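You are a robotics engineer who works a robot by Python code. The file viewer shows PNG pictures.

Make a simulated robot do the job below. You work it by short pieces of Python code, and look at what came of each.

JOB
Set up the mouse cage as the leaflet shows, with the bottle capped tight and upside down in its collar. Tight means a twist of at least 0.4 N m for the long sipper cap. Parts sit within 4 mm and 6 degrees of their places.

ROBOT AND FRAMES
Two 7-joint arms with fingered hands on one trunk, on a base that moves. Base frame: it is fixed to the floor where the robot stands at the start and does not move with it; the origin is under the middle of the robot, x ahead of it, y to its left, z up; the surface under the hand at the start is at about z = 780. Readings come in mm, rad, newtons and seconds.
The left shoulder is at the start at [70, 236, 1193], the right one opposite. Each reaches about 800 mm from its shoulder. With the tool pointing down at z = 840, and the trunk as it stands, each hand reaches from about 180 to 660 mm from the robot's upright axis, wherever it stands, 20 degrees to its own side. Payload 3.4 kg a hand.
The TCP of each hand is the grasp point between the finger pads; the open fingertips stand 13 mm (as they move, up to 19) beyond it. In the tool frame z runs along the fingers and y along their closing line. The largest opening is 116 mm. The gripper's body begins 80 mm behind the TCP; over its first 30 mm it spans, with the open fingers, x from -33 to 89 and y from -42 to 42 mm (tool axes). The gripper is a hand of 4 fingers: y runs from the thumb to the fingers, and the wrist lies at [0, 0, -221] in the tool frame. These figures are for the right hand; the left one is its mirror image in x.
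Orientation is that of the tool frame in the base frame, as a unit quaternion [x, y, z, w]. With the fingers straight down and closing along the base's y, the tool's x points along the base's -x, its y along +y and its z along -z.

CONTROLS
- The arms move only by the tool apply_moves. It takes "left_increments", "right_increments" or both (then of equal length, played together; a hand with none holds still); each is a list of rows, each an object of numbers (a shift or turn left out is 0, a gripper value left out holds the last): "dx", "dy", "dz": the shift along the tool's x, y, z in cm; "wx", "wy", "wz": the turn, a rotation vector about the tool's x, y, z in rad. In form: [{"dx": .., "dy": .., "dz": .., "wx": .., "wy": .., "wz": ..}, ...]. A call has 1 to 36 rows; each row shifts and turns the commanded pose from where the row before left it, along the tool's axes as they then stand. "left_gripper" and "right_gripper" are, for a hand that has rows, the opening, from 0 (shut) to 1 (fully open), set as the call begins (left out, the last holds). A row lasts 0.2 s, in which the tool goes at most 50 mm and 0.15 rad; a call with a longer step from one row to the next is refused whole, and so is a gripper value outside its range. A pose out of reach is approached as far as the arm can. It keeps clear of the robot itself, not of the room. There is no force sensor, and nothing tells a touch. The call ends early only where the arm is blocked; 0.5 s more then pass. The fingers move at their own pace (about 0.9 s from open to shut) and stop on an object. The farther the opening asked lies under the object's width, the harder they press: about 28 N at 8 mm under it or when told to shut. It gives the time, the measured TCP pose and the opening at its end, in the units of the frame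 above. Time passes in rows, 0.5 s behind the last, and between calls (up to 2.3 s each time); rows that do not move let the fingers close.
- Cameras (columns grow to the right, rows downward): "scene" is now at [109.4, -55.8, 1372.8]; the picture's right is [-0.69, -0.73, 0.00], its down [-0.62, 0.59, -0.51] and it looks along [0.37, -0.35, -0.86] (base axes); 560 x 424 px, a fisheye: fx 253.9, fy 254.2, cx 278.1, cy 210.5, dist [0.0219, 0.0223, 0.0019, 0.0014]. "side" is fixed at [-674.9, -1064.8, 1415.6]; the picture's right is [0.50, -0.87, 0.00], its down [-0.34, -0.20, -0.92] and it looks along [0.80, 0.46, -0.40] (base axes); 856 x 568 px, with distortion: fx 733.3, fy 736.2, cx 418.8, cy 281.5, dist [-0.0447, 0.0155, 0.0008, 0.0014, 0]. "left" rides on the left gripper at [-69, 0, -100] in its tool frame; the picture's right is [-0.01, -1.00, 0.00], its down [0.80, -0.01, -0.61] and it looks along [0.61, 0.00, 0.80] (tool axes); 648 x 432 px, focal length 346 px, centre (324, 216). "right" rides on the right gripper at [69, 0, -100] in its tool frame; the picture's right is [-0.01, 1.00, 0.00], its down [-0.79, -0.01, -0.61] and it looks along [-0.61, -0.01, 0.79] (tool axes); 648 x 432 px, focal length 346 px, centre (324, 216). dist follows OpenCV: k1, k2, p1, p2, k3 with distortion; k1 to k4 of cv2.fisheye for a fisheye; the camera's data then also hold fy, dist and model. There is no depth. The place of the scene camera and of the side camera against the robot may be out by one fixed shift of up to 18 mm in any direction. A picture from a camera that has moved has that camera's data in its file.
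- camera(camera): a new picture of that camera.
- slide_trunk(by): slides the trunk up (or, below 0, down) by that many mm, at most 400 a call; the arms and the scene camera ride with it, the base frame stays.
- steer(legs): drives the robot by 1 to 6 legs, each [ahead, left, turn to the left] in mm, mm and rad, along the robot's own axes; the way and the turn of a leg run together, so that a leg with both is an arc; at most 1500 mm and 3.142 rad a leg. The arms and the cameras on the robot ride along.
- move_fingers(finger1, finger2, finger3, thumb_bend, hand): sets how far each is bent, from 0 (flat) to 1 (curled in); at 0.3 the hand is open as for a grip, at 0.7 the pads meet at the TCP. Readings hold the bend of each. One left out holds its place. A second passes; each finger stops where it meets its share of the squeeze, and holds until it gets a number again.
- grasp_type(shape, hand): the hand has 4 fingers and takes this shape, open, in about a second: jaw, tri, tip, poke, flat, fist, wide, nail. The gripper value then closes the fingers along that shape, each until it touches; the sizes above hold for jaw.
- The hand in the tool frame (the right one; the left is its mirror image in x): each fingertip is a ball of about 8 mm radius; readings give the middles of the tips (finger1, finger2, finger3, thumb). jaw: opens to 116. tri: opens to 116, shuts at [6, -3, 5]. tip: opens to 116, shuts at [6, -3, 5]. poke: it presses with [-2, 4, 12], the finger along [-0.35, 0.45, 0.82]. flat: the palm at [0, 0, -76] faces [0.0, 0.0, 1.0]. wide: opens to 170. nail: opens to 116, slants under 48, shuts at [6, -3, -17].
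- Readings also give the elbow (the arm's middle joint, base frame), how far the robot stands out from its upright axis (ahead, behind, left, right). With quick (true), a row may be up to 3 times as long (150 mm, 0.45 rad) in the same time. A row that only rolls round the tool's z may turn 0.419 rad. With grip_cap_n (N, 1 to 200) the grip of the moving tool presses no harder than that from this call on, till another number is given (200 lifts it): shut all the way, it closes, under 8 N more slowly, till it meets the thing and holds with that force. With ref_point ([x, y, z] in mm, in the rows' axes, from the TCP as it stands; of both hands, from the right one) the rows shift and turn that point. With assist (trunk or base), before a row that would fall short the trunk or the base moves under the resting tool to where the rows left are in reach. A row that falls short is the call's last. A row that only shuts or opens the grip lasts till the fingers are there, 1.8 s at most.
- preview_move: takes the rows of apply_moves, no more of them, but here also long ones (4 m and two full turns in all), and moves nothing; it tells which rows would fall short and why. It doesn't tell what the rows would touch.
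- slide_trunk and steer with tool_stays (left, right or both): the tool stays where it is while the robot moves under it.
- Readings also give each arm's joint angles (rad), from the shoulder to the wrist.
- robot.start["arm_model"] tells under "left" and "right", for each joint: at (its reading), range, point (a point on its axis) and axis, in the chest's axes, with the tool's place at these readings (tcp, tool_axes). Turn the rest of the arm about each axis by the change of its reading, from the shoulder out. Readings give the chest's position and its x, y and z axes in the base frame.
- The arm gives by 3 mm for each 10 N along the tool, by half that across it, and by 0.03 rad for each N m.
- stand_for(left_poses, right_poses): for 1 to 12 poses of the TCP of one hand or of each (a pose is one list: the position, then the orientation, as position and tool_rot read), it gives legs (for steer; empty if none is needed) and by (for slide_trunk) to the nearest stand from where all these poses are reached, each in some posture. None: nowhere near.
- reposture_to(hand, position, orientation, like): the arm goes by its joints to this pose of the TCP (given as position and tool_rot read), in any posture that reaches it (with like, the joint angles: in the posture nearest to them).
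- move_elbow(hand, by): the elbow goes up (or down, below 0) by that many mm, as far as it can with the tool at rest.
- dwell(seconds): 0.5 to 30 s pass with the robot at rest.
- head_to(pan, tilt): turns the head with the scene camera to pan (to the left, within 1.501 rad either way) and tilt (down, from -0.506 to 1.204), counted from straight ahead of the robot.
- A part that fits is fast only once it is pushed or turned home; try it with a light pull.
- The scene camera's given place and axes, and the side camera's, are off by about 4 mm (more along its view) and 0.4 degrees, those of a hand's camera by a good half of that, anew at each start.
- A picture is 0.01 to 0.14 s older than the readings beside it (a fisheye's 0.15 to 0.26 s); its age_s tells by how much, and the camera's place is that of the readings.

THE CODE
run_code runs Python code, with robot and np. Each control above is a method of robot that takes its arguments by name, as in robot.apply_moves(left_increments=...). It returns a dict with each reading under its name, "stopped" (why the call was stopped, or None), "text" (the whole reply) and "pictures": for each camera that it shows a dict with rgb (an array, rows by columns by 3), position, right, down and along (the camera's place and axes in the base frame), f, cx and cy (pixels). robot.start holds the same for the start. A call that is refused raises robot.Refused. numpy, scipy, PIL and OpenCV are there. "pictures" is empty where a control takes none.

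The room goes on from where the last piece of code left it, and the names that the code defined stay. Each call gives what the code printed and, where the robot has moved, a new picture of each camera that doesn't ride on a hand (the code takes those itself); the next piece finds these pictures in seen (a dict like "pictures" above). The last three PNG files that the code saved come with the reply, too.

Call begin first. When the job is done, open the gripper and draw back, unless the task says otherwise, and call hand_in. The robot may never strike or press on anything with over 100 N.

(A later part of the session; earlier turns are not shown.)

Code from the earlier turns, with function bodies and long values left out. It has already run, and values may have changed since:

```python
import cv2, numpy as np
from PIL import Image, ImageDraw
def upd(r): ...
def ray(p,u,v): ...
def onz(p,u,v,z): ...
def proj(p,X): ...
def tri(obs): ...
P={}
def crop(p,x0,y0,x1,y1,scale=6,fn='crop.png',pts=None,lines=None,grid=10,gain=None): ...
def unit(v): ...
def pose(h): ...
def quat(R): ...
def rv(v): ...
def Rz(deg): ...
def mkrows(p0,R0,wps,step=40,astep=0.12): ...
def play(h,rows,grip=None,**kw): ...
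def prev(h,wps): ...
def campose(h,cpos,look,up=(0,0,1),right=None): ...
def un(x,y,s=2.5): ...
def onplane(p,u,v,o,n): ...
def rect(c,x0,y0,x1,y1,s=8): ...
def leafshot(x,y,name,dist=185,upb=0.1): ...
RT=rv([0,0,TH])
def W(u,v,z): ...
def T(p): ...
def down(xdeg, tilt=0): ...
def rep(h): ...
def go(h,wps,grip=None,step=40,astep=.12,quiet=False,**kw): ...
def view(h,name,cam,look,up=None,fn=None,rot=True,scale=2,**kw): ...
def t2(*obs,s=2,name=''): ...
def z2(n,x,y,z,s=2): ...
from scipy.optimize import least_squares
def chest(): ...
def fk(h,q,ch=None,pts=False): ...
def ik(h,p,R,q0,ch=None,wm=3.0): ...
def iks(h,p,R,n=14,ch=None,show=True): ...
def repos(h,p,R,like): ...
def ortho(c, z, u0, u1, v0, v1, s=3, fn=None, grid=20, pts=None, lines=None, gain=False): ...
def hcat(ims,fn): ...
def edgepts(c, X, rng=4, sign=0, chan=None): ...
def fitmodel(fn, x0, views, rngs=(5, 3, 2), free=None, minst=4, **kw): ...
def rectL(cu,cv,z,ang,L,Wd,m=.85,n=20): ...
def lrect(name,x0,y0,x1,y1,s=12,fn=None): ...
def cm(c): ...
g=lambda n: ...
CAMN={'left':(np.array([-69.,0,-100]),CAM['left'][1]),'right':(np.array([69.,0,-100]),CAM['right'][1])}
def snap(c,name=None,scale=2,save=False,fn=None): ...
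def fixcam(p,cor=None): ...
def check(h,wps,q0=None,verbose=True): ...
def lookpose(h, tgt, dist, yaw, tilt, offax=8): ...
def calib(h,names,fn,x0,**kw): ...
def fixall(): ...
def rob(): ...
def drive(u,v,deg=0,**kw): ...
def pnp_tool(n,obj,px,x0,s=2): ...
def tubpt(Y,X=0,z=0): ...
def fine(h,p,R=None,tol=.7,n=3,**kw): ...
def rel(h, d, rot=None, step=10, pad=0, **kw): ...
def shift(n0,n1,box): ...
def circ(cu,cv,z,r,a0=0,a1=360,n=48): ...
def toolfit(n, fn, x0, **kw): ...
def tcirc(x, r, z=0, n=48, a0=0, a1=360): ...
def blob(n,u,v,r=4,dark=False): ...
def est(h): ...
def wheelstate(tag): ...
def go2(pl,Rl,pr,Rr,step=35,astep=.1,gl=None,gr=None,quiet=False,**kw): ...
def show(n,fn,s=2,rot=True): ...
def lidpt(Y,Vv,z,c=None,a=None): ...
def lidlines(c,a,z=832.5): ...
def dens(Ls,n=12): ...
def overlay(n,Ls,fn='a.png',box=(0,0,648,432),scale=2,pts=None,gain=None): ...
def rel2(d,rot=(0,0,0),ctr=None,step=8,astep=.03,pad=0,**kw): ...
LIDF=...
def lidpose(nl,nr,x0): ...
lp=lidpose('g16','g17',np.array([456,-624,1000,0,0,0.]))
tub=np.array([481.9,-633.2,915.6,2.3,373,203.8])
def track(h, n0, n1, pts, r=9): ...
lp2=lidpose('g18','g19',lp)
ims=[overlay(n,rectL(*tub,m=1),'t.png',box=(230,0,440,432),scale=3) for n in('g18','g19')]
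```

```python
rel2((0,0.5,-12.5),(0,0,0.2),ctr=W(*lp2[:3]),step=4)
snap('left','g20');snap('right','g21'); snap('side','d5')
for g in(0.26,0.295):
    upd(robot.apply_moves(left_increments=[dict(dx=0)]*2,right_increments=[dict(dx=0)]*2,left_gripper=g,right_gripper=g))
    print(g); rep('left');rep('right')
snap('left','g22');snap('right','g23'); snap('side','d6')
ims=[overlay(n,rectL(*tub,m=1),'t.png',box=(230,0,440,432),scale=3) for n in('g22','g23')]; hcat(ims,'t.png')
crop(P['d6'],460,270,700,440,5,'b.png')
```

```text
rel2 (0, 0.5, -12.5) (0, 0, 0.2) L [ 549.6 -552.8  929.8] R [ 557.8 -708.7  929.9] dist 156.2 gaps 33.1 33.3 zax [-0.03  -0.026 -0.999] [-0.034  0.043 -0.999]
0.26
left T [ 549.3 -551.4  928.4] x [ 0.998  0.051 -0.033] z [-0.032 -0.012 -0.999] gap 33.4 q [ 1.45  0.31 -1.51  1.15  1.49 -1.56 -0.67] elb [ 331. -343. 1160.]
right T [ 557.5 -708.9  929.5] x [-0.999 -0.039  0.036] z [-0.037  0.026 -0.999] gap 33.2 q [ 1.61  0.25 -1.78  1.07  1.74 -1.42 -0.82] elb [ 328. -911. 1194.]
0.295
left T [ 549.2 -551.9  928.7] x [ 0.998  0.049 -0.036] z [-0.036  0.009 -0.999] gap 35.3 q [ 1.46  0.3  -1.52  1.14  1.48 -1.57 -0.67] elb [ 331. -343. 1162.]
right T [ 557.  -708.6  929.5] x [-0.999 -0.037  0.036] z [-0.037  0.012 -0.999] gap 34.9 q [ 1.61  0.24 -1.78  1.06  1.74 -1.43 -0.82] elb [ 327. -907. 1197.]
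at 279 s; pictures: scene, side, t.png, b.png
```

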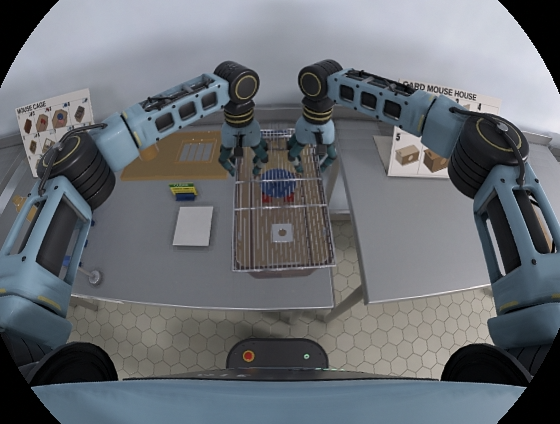

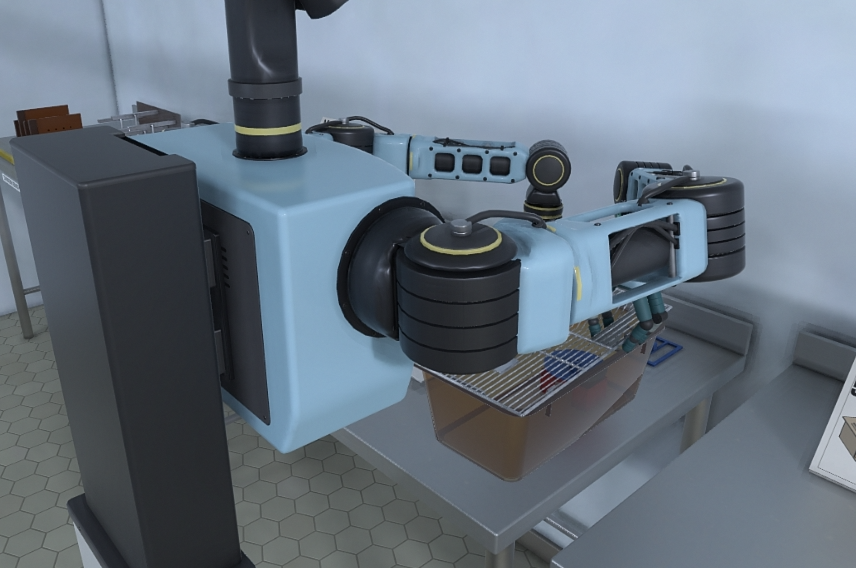

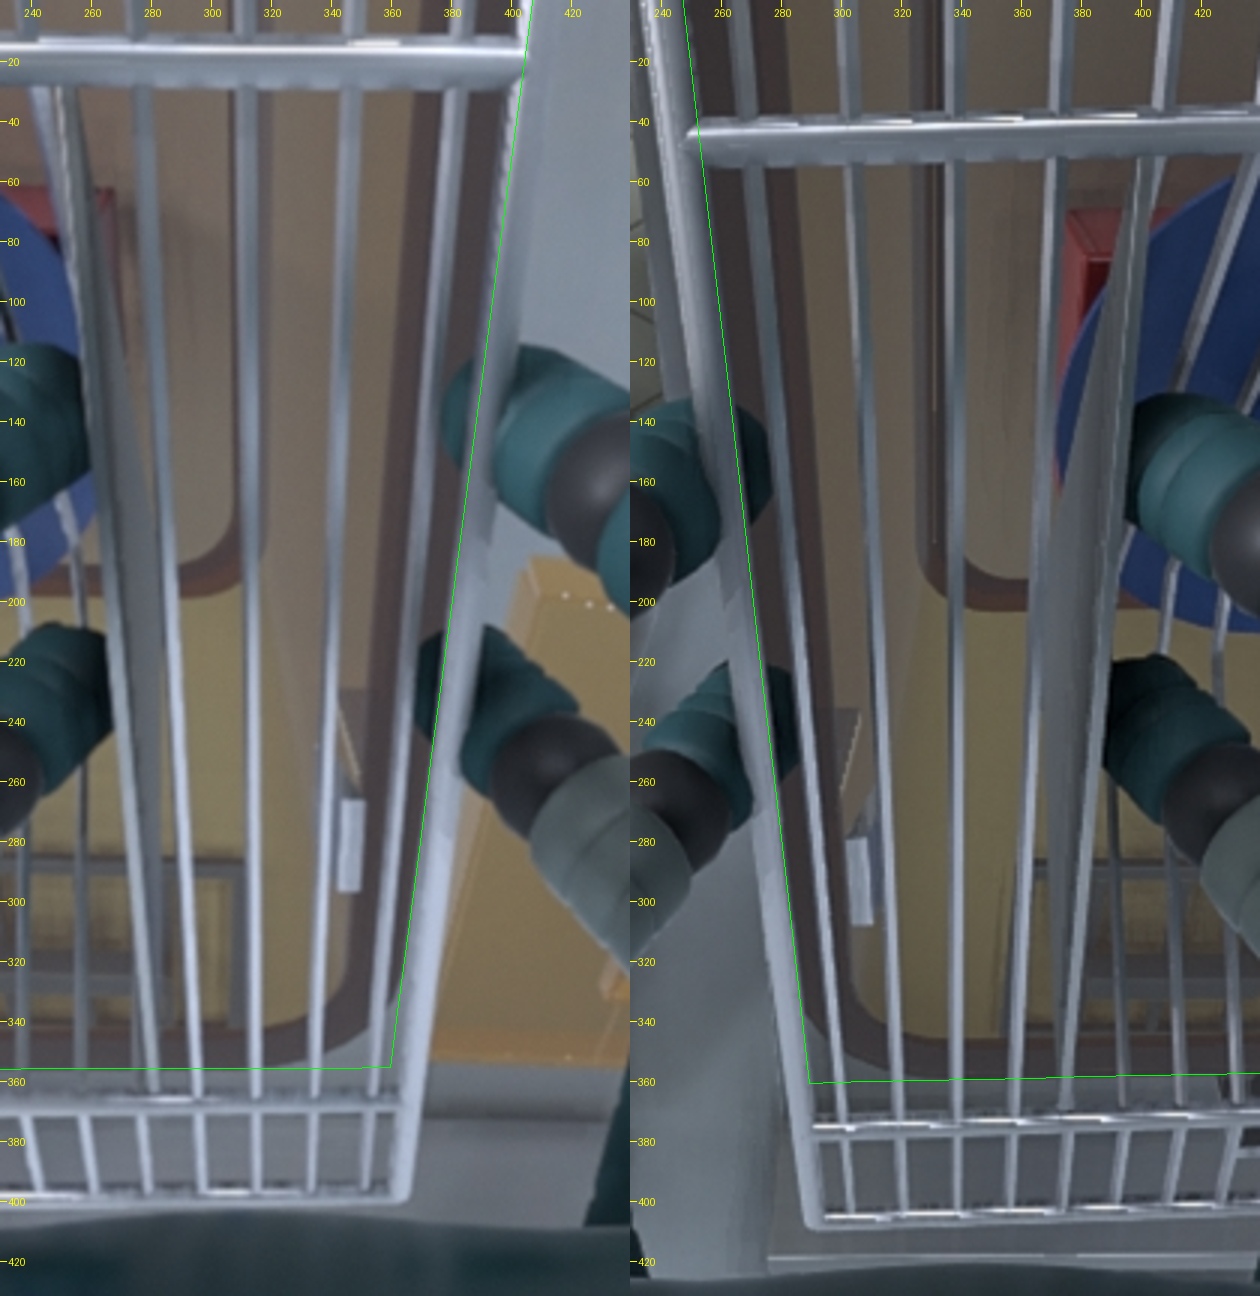

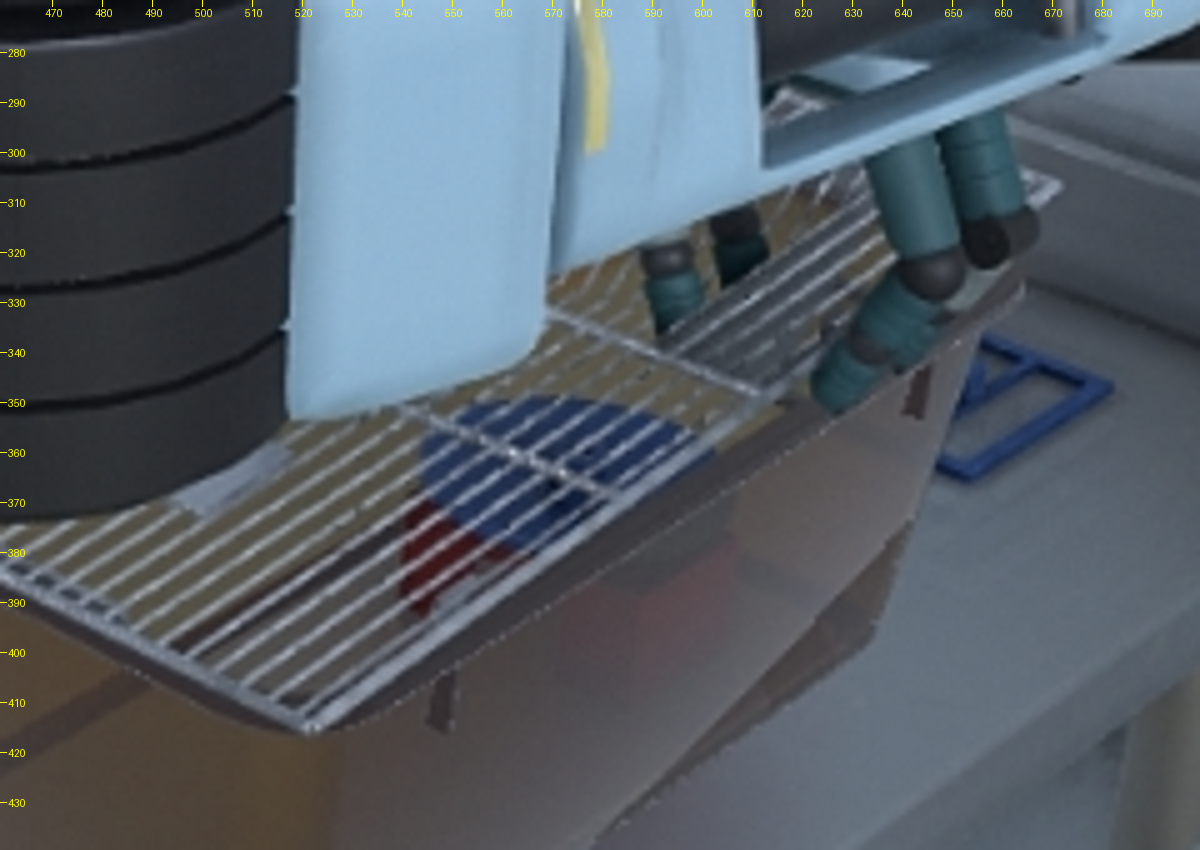

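```python
for g,dz in((0.33,-1),(0.365,-1.5),(0.40,-1),(0.52,0)):
    rel2((0,0,dz),step=.6,gl=g,gr=g)
    snap('side','d7')
    if g==0.365: crop(P['d7'],460,270,700,440,5,'a.png')
snap('left','g24');snap('right','g25')
ims=[overlay(n,rectL(*tub,m=1),'t.png',box=(230,0,440,432),scale=3) for n in('g24','g25')]; hcat(ims,'t.png')
crop(P['d7'],460,270,700,440,5,'b.png')
```

```text
rel2 (0, 0, -1) (0, 0, 0) L [ 549.2 -552.   928.6] R [ 557.5 -708.5  927.7] dist 156.8 gaps 38.2 38.7 zax [-0.04   0.007 -0.999] [-0.039  0.011 -0.999]
rel2 (0, 0, -1.5) (0, 0, 0) L [ 550.  -550.9  926.9] R [ 556.8 -708.4  926.4] dist 157.6 gaps 42.1 41.2 zax [-0.038  0.009 -0.999] [-0.038  0.009 -0.999]
rel2 (0, 0, -1) (0, 0, 0) L [ 547.8 -552.6  925.9] R [ 556.9 -707.7  925.4] dist 155.4 gaps 47.4 47.1 zax [-0.036  0.01  -0.999] [-0.038  0.009 -0.999]
rel2 (0, 0, 0) (0, 0, 0) L [ 547.8 -552.5  925.8] R [ 556.9 -708.1  925.3] dist 155.8 gaps 59.1 59.3 zax [-0.038  0.005 -0.999] [-0.038  0.009 -0.999]
at 283 s; pictures: scene, side, a.png, t.png, b.png
```

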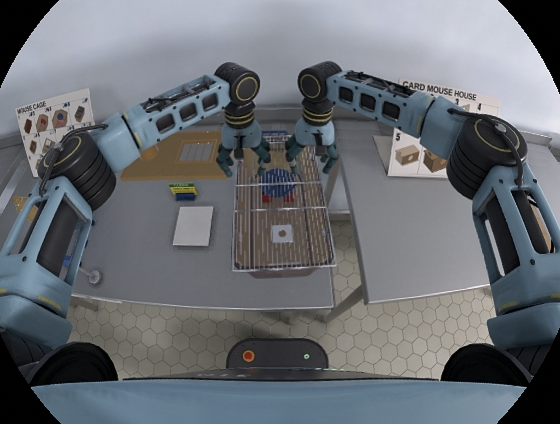

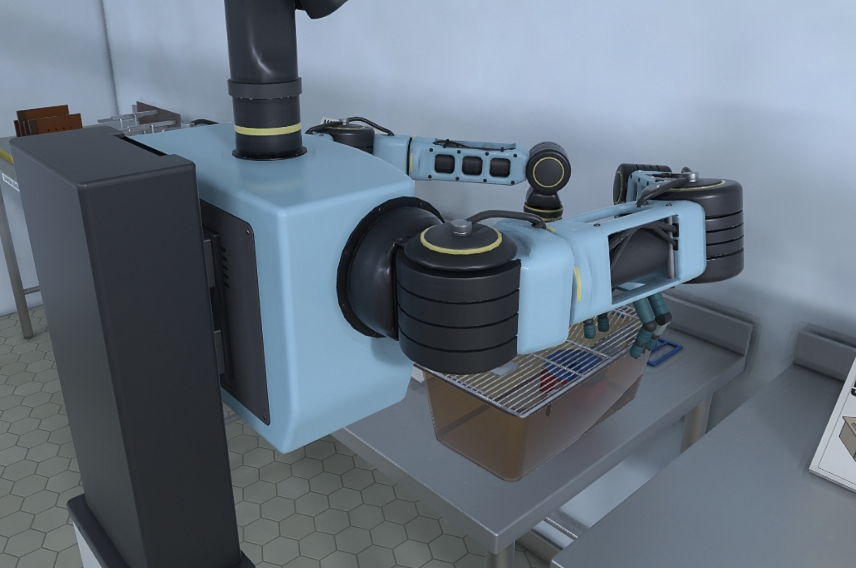

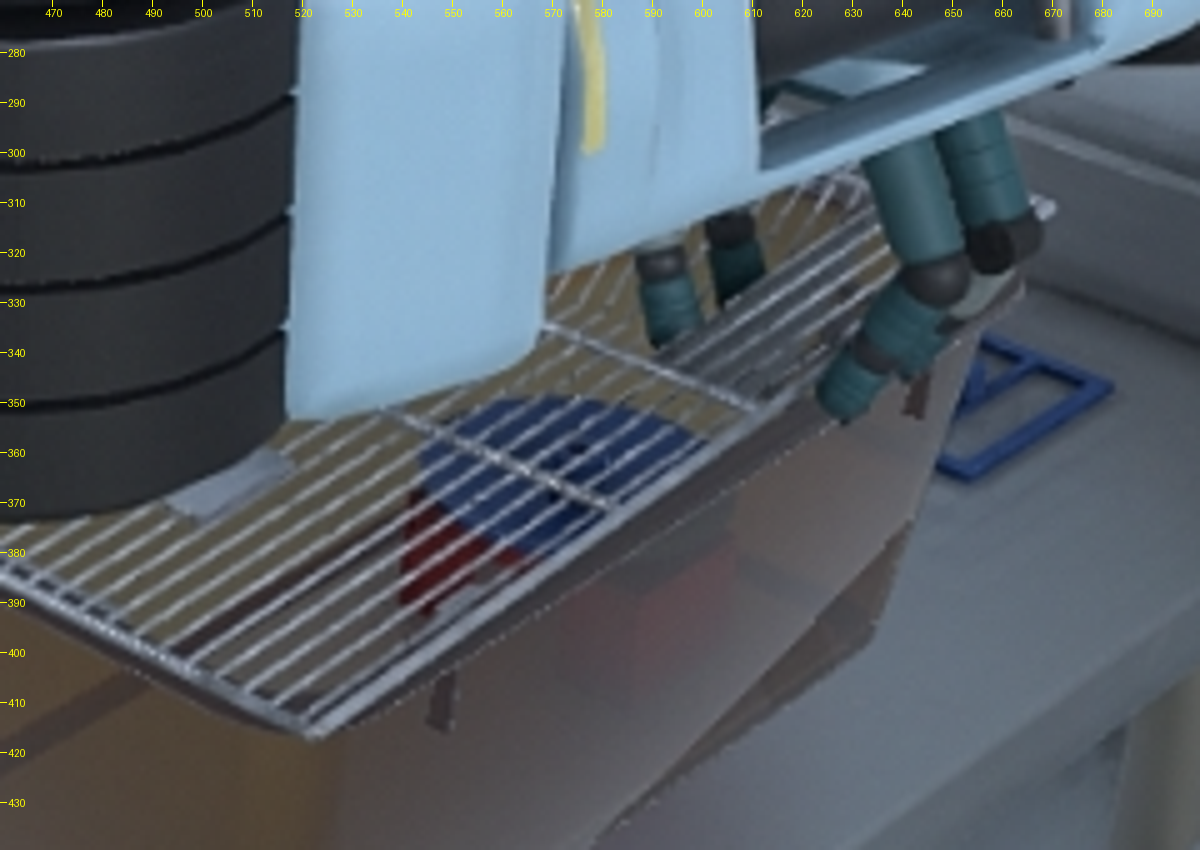

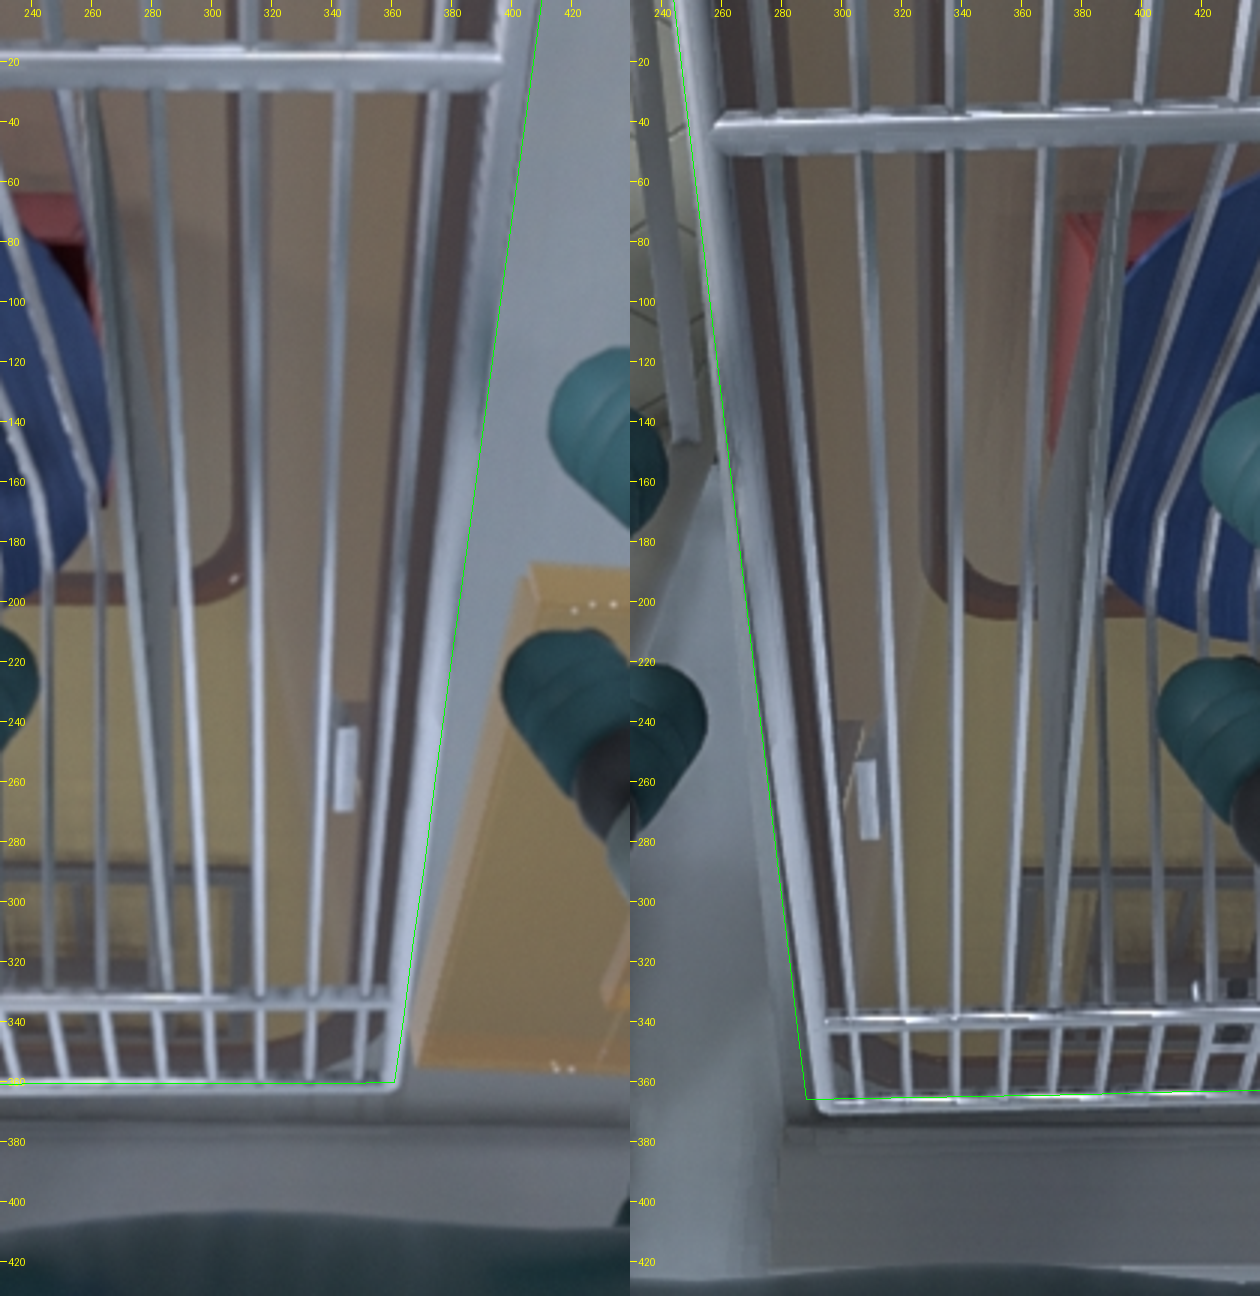

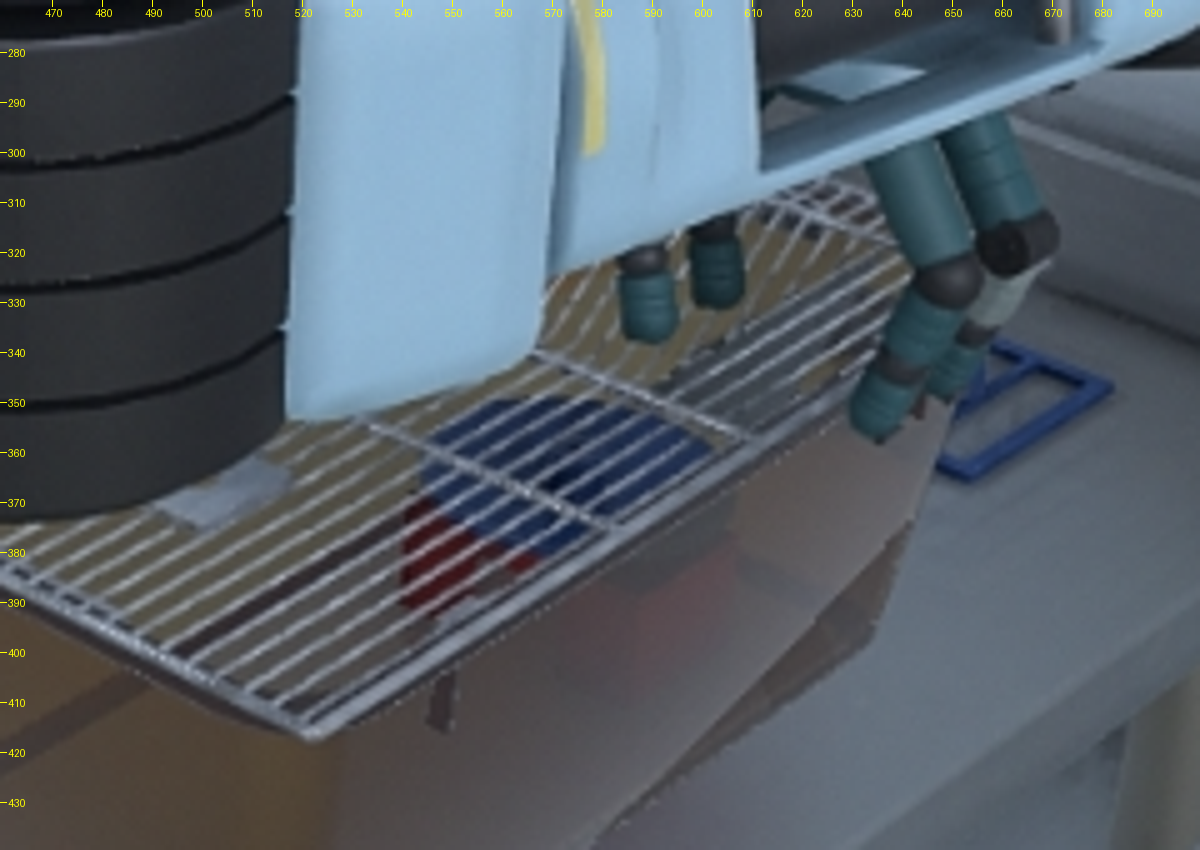

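```python
rel2((0,0,60),step=15)
go2(W(480,-480,1060),down(0),W(450,-900,1060),down(180),gl=1,gr=1)
upd(robot.grasp_type(shape='wide',hand='left'))
w=lookpose('left',(482,-633,918),380,0,14,0); print(T(w[0])); go('left',w); snap('left','k1')
w=lookpose('left',(482,-633,918),350,0,30,-3); print(T(w[0])); go('left',w); snap('left','k2')
overlay('k1',rectL(*tub[:2],918,tub[3],373,204,m=1),'a.png');overlay('k2',rectL(*tub[:2],918,tub[3],373,204,m=1),'b.png')
```

```text
rel2 (0, 0, 60) (0, 0, 0) L [ 547.9 -552.   986.7] R [ 558.  -707.8  986.8] dist 156.2 gaps 59.5 59.3 zax [-0.038  0.007 -0.999] [-0.036  0.01  -0.999]
err [ 0.6 -0.9 -0.1] left T [ 480.6 -480.9 1059.9] x [ 1.    -0.005  0.006] z [ 0.006  0.003 -1.   ] gap 116.0 q [ 1.6   0.68 -1.35  1.67  1.61 -1.8  -0.57] elb [ 295. -245. 1210.]
err [ 1.2 -1.2 -1.2] right T [ 451.2 -901.2 1058.8] x [-1.    -0.011 -0.002] z [ 0.002  0.002 -1.   ] gap 115.1 q [ 1.89  1.05 -1.7   1.83  1.76 -1.67 -0.82] elb [  213. -1087.  1247.]
[ 414.636 -633.849 1165.624]
err [1.3 0.4 0.5] [-0.1  -0.03  0.29] left T [ 416.  -633.4 1166.1] x [ 0.919 -0.004 -0.394] z [-0.394 -0.001 -0.919] gap 170.0 q [ 1.94  0.1  -1.56  1.07  2.25 -1.98 -0.45] elb [ 320. -394. 1296.]
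[ 358.176 -633.849 1108.651]
err [-1.7  1.4 -0.8] [-0.2   0.3  -0.35] left T [ 356.5 -632.5 1107.9] x [ 0.983 -0.015 -0.183] z [-0.183  0.    -0.983] gap 170.0 q [ 1.96  0.31 -1.59  1.69  2.13 -1.66 -0.18] elb [ 314. -336. 1298.]
at 290 s; pictures: scene, side, a.png, b.png
```

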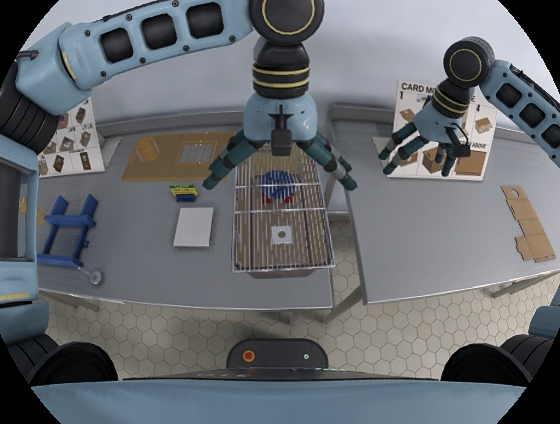

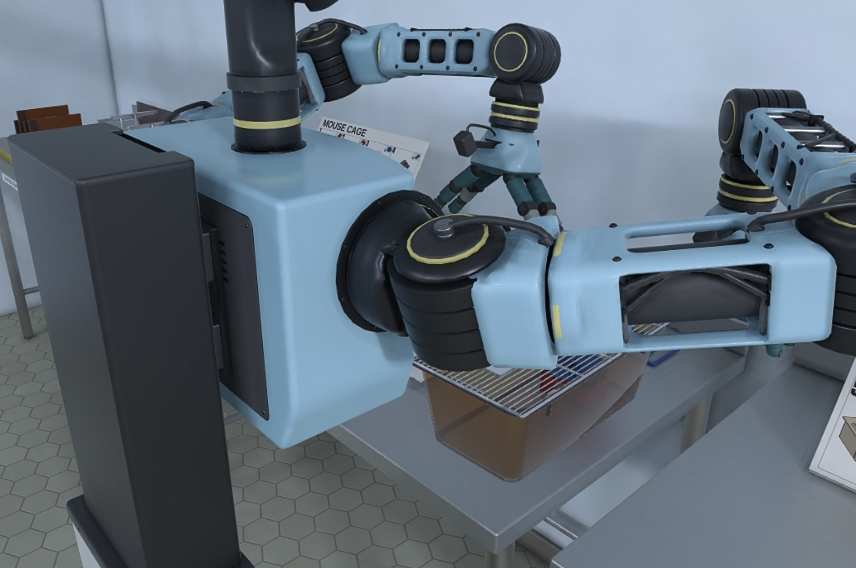

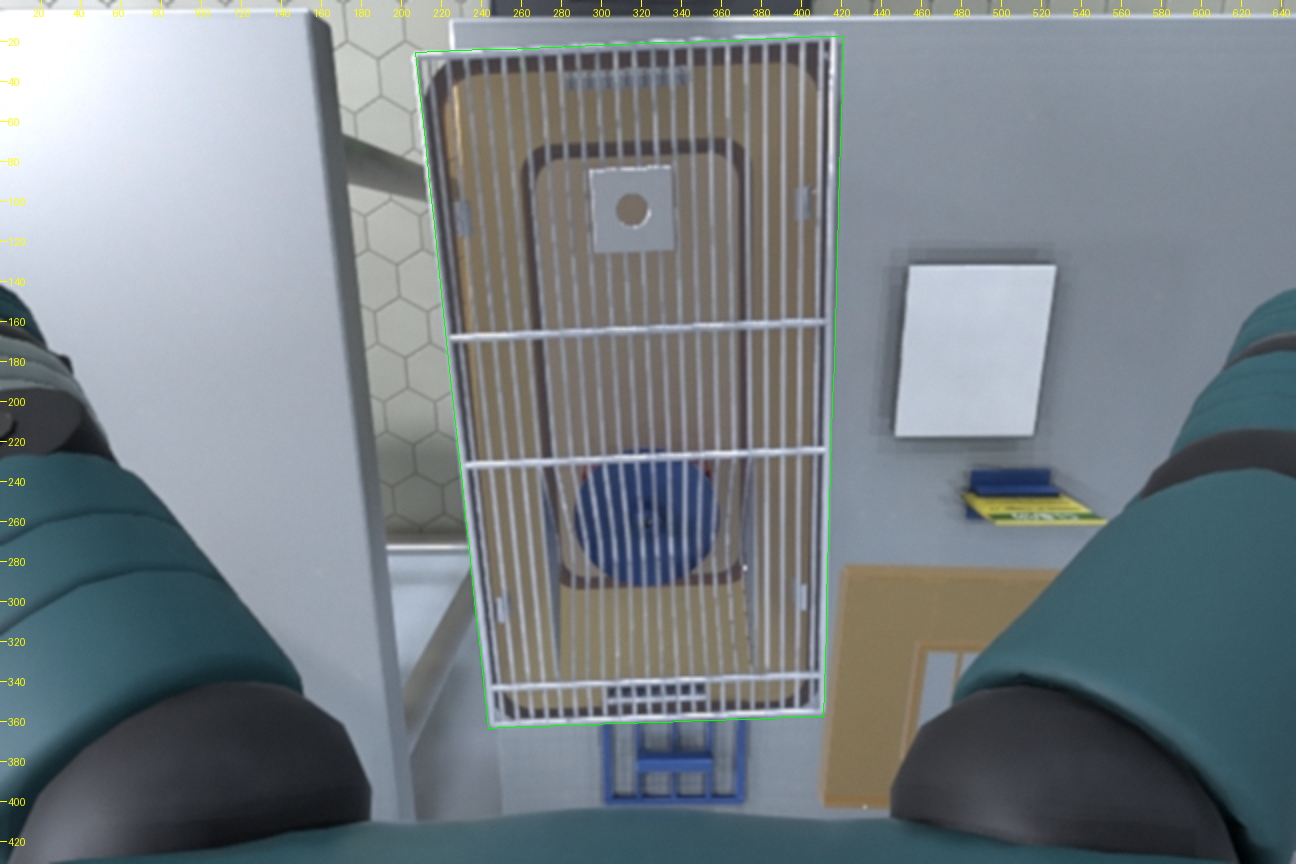

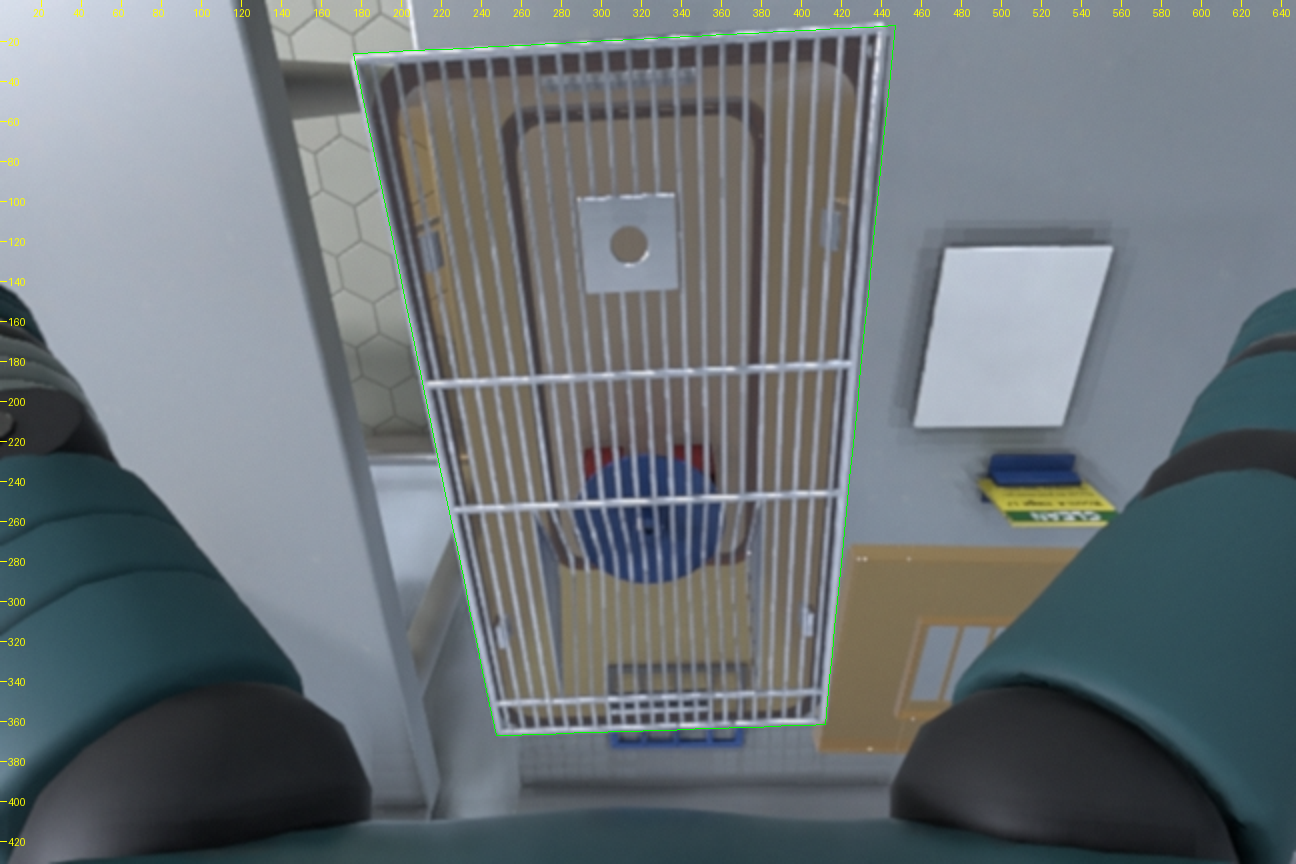

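```python
go('left',(W(420,-420,1060),down(0)))
drive(-10,-390); drive(150,-390)
vs=[((741,-200,800),260,0,22,5),((741,-280,795),360,0,24,5),((741,-150,810),230,-80,35,5),((741,-353,797),190,0,25,8)]
wps=[lookpose('left',*v) for v in vs]
for w in wps: print(T(w[0]).round(),T(w[0]+w[1]@CAMN['left'][0]).round())
print(check('left',wps))
```

```text
err [-0.5  1.4 -0.3] [0.   0.   0.03] left T [ 419.5 -418.6 1059.7] x [1.    0.001 0.   ] z [ 0.  0. -1.] gap 170.0 q [ 1.95  1.   -1.72  1.99  1.82 -1.64 -0.58] elb [ 226. -181. 1257.]
robot [  -7.8 -386.9   -0.5] [513.0, 263.0, 518.0, 525.0]
robot [ 142.9 -393.1   -0.2] [515.0, 263.0, 517.0, 526.0]
[ 695. -201.  929.] [ 645. -201. 1039.]
[ 650. -281. 1013.] [ 596. -281. 1122.]
[730. -94. 900.] [718. -22. 997.]
[ 723. -354.  863.] [ 662. -354.  968.]
  chk [ 695. -201.  929.] [ 1.54  0.52 -1.68  1.13  1.7  -1.59 -0.96] m 0.42 e 0.0
  chk [ 650. -281. 1013.] [ 1.76  0.47 -1.74  1.4   1.86 -1.61 -0.66] m 0.39 e 0.0
  chk [730. -94. 900.] [ 1.39  0.75 -1.52  1.13  1.52 -1.43 -2.58] m 0.42 e 0.0
  chk [ 723. -354.  863.] [ 1.33 -0.03 -1.5   0.61  1.41 -1.48 -0.93] m 0.38 e 0.1
(np.float64(0.37591045899244924), np.float64(0.06900394660491109))
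at 296 s; pictures: scene, side
```

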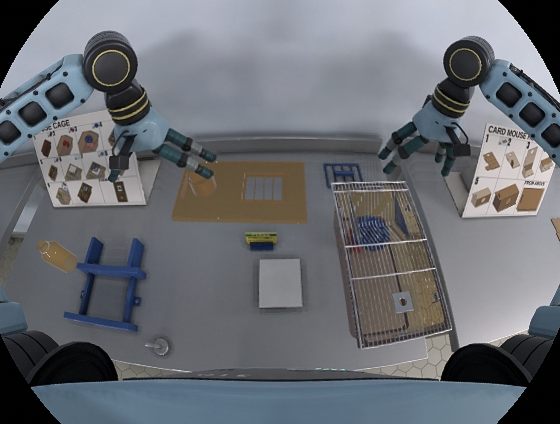

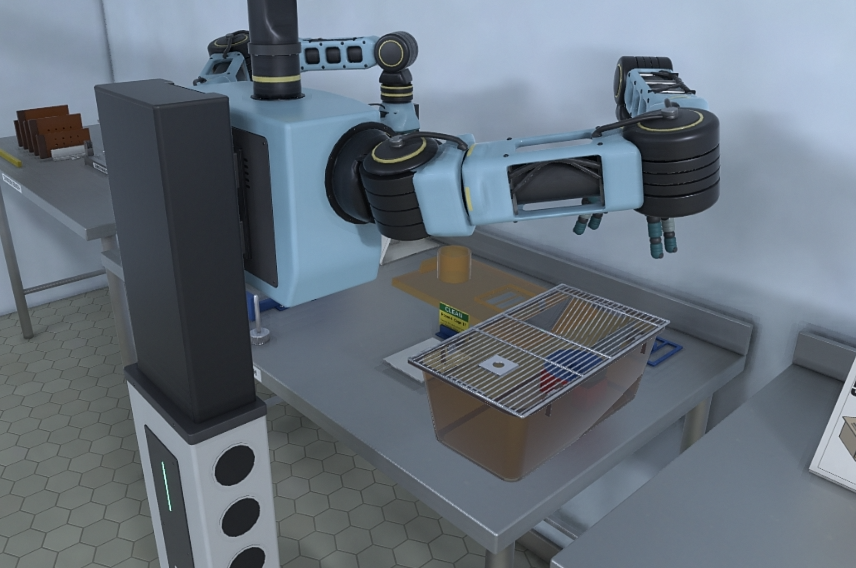

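```python
vs=[((741,-280,795),360,0,24,5),((741,-200,800),260,0,22,5),((741,-165,810),225,-80,28,5),((741,-353,797),190,0,25,8)]
for i,v in enumerate(vs):
    w=lookpose('left',*v)
    if i==3: go('left',(W(715,-300,930),w[1]),quiet=True)
    go('left',w,quiet=True); snap('left',f't{i}')
go('left',(W(700,-250,960),down(0)))
show('t0','a.png',rot=False); show('t2','b.png',rot=False); show('t3','c.png',rot=False)
```

```text
err [ 0.1 -0.6  0.7] [-0.23 -0.04  0.16] left T [ 700.1 -250.6  960.7] x [1.    0.003 0.001] z [ 0.001 -0.004 -1.   ] gap 170.0 q [ 1.69  0.52 -1.78  1.35  1.71 -1.44 -0.75] elb [ 473.  -51. 1214.]
at 308 s; pictures: scene, side, a.png, b.png, c.png
```

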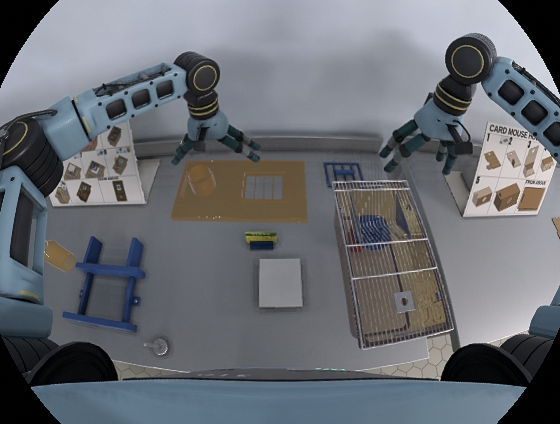

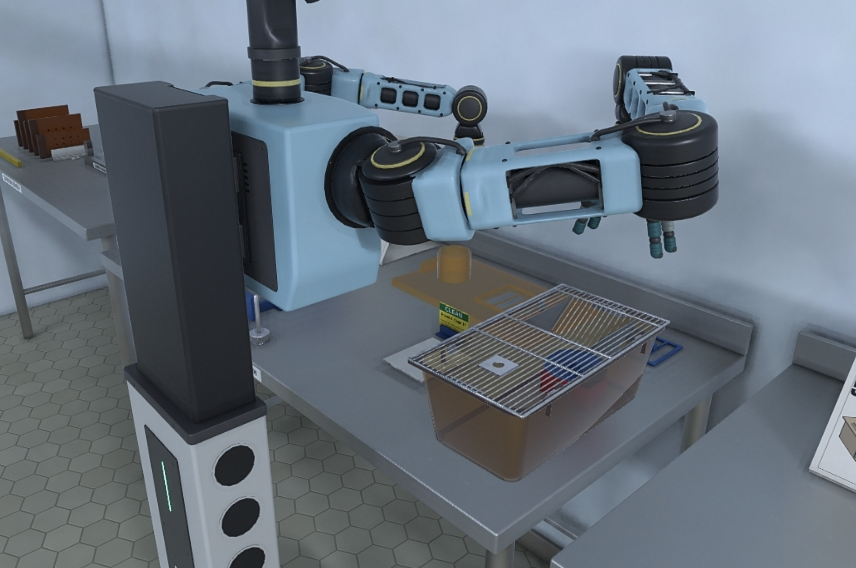

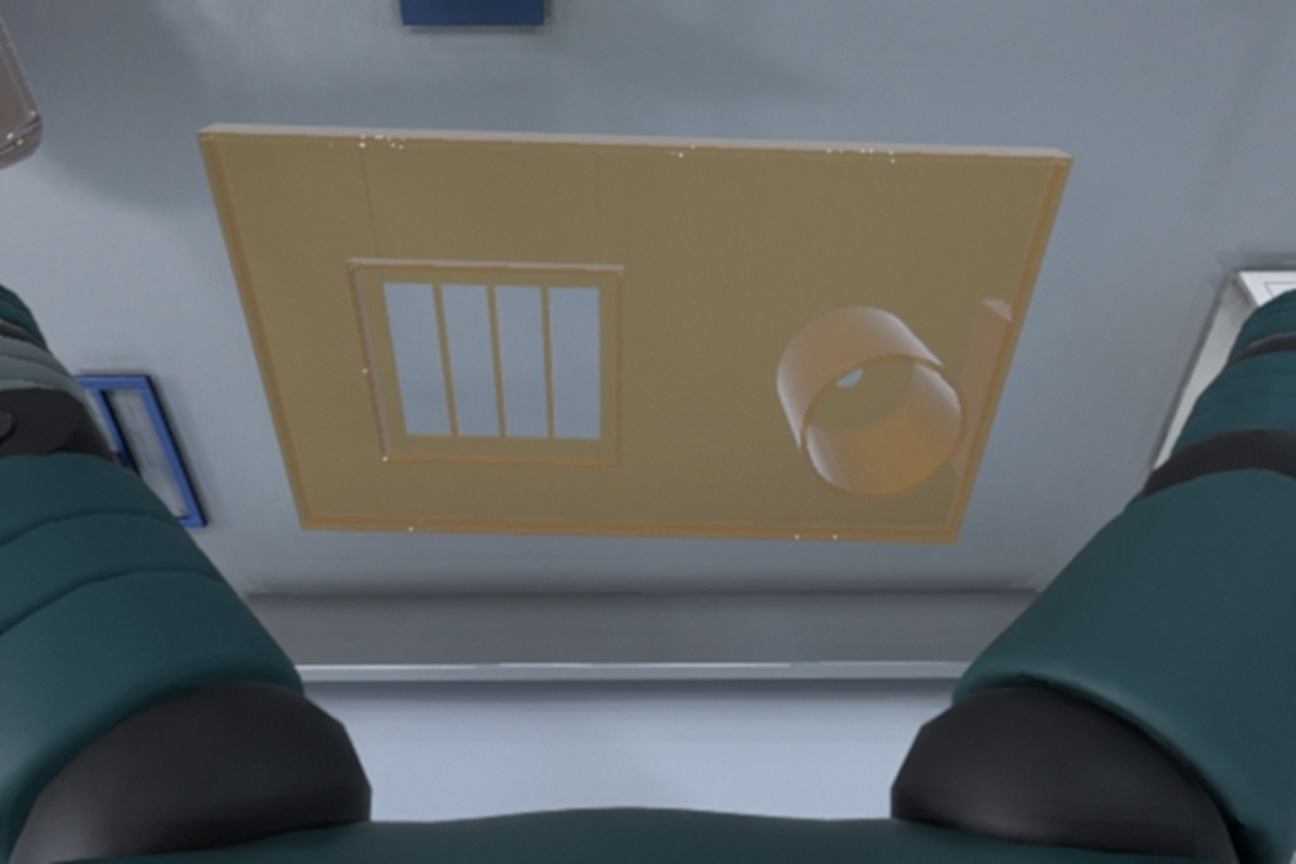

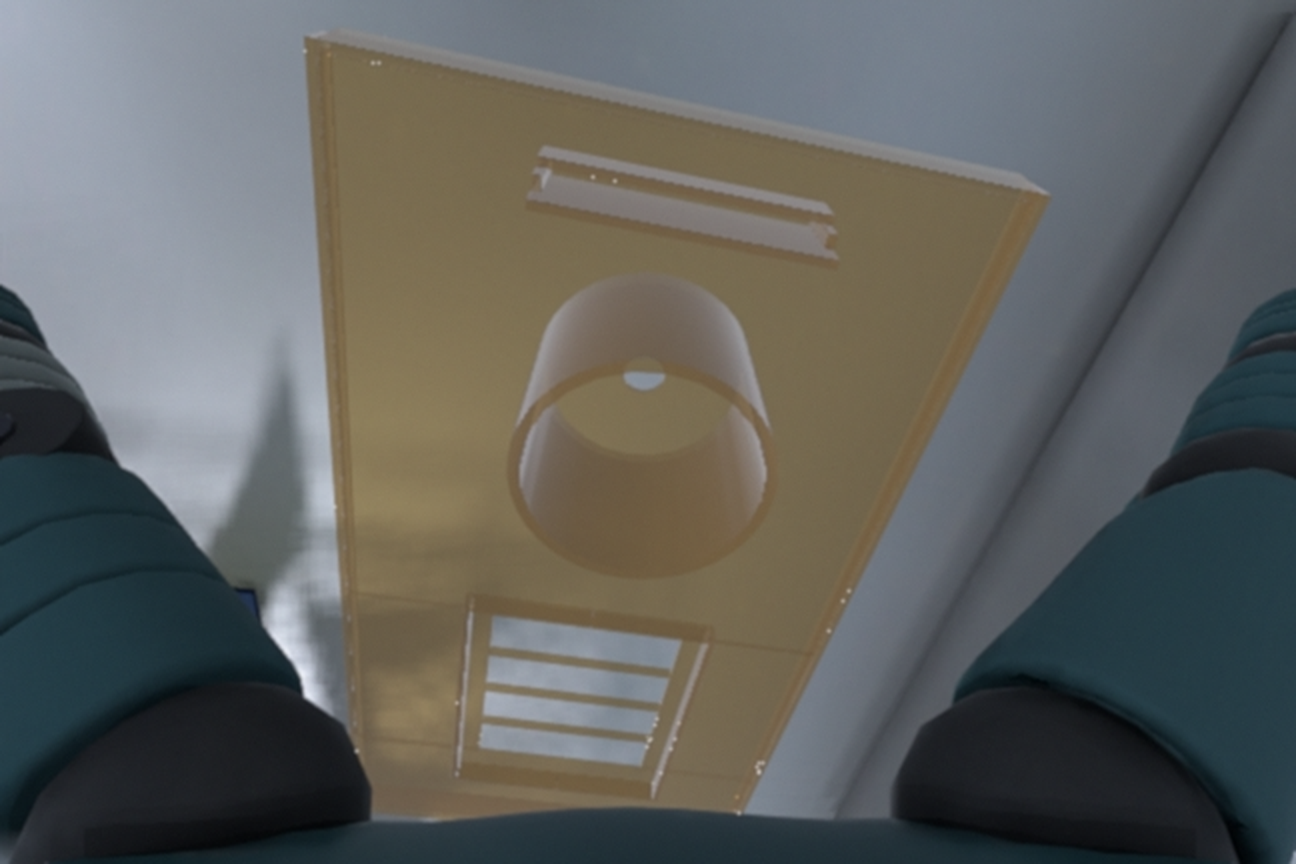

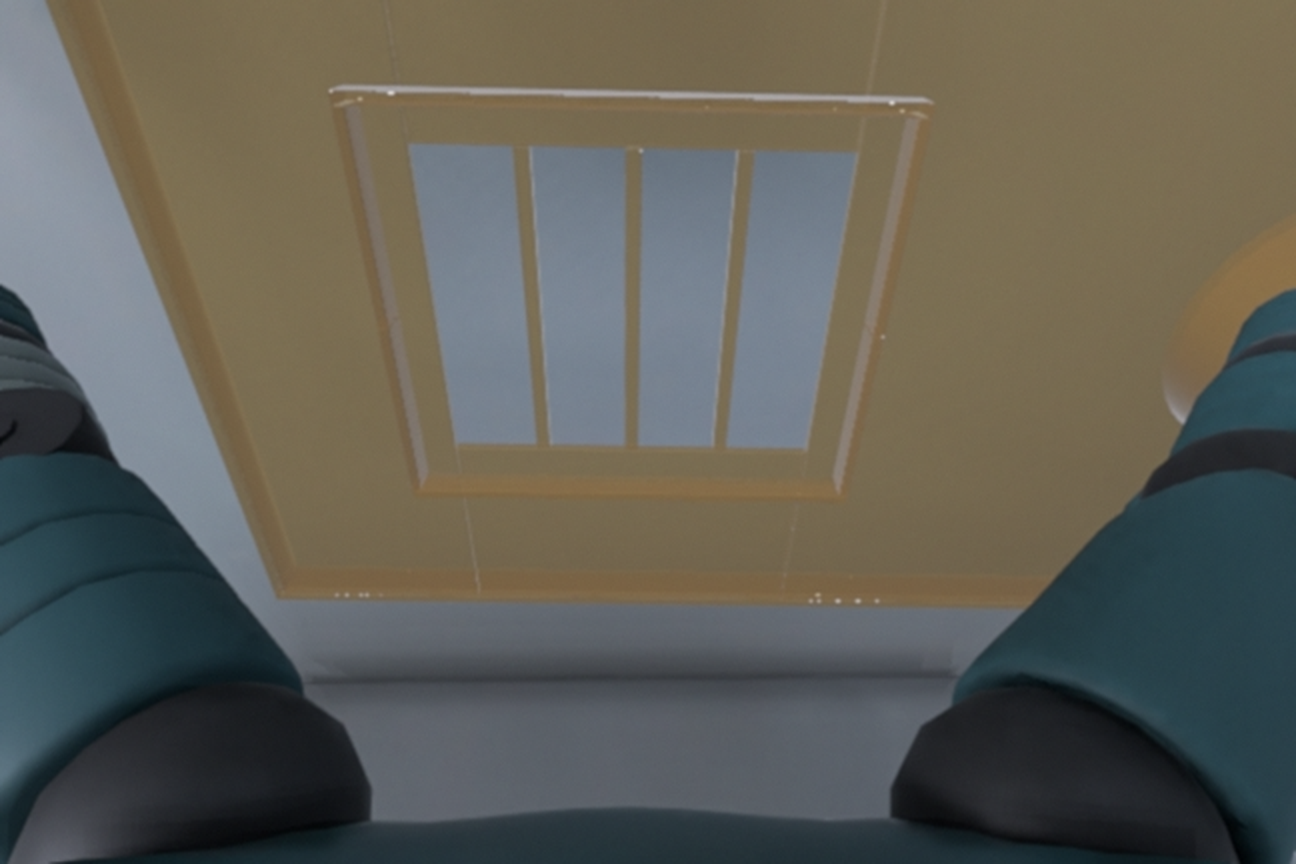

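```python
A=[t2(('t0',197,134),('b5',327,266),('b6',61,251),('b7',469,627),name='NR'),
t2(('t0',1073,158),('t2',304,38),('b5',1113,278),('b6',988,272),name='NL'),
t2(('t0',958,543),('t2',1050,196),('b5',1044,643),('b6',890,643),name='FL'),
t2(('t0',302,529),('t3',275,598),('b5',369,693),('b4',892,578),name='FR')]
t2(('t0',1058,149),('t2',328,29),('b6',973,258),name='NL bottom')
t2(('t0',216,124),('b6',84,237),('b7',471,596),name='NR bottom')
t2(('t0',882,425),('t2',641,469),('b5',1012,518),('b6',786,556),name='collar top')
t2(('t2',644,373),('b6',767,480),name='hole')
for nm,a,b,c in(('open NR',(383,282),(409,143),(479,749)),('open NL',(600,288),(857,152),(491,615)),('open FL',(600,439),(805,450),(681,641)),('open FR',(406,436),(456,443),(642,766))):
    t2(('t0',*a),('t3',*b),('t2',*c),name=nm)
for nm,a,b in(('win NR',(347,262),(329,92)),('win NL',(625,268),(935,103)),('win FL',(620,467),(843,499)),('win FR',(383,463),(417,495))):
    t2(('t0',*a),('t3',*b),name=nm)
print('slot', [z2('t2',x,y,z) for x,y,z in((542,146,795),(826,202,795),(526,207,813),(838,264,813))])
crop(P['t2'],255,60,430,145,8,'a.png',gain=True); crop(P['t3'],155,35,235,95,14,'b.png',gain=True); show('t1','c.png',rot=False)
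```

```text
NR [ 629.2 -474.1  796.5] [ 0.1 -0.7] [-0.1 -0.2] [-1.3  1.6] [ 0.6 -0.8]
NL [637.9 -91.5 796. ] [-0.  -1.1] [-0.9 -1.3] [-0.4 -0.4] [-0.2  2.1]
FL [850.5 -96.3 797.6] [ 0.1 -0.8] [-0.9 -1.5] [-0.7 -0.6] [0.1 2.4]
FR [ 840.8 -479.5  797.8] [-0.4  0.4] [1.4 1.1] [-0.6 -0.7] [-0.  -0.4]
NL bottom [636.7 -90.1 777.4] [-1.4 -0.7] [-1.9 -2.1] [0.1 1.7]
NR bottom [ 626.7 -474.3  780.4] [-0.4 -0.6] [-0.2  0.9] [ 0.4 -0.4]
collar top [ 741.9 -175.1  853. ] [ 1.1 -0.5] [-0.7  0.1] [-2.  -0.6] [0.7 2. ]
hole [ 742.  -175.5  793.9] [-1.5 -1.9] [-0.9  1.4]
open NR [ 695.6 -407.4  794.3] [-0.4 -0.1] [ 0.9 -1.1] [0.5 0.2]
open NL [ 697.7 -303.6  796.2] [-1.1 -0.2] [ 2.5 -1.4] [ 1.  -0.1]
open FL [ 781.6 -306.1  796.4] [-0.9  0.1] [1.3 0.1] [ 0.  -0.4]
open FR [ 781.  -410.7  792.9] [-0.1 -0.4] [0.  0.9] [-0.  -0.1]
win NR [ 685.  -421.4  797.9] [-0.8 -0. ] [1.6 0.1]
win NL [ 687.5 -290.2  799.4] [0.1 0.2] [-0.1 -0.5]
win FL [ 796.5 -294.4  800.9] [0. 0.] [ 0.1 -0. ]
win FR [ 793.9 -422.8  800.7] [ 0.1 -0. ] [-0.2  0.1]
slot [array([ 702.4, -108.6,  795. ]), array([ 787.5, -110.2,  795. ]), array([ 701.3, -121.3,  813. ]), array([ 790.9, -122.6,  813. ])]
at 308 s; pictures: a.png, b.png, c.png
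```

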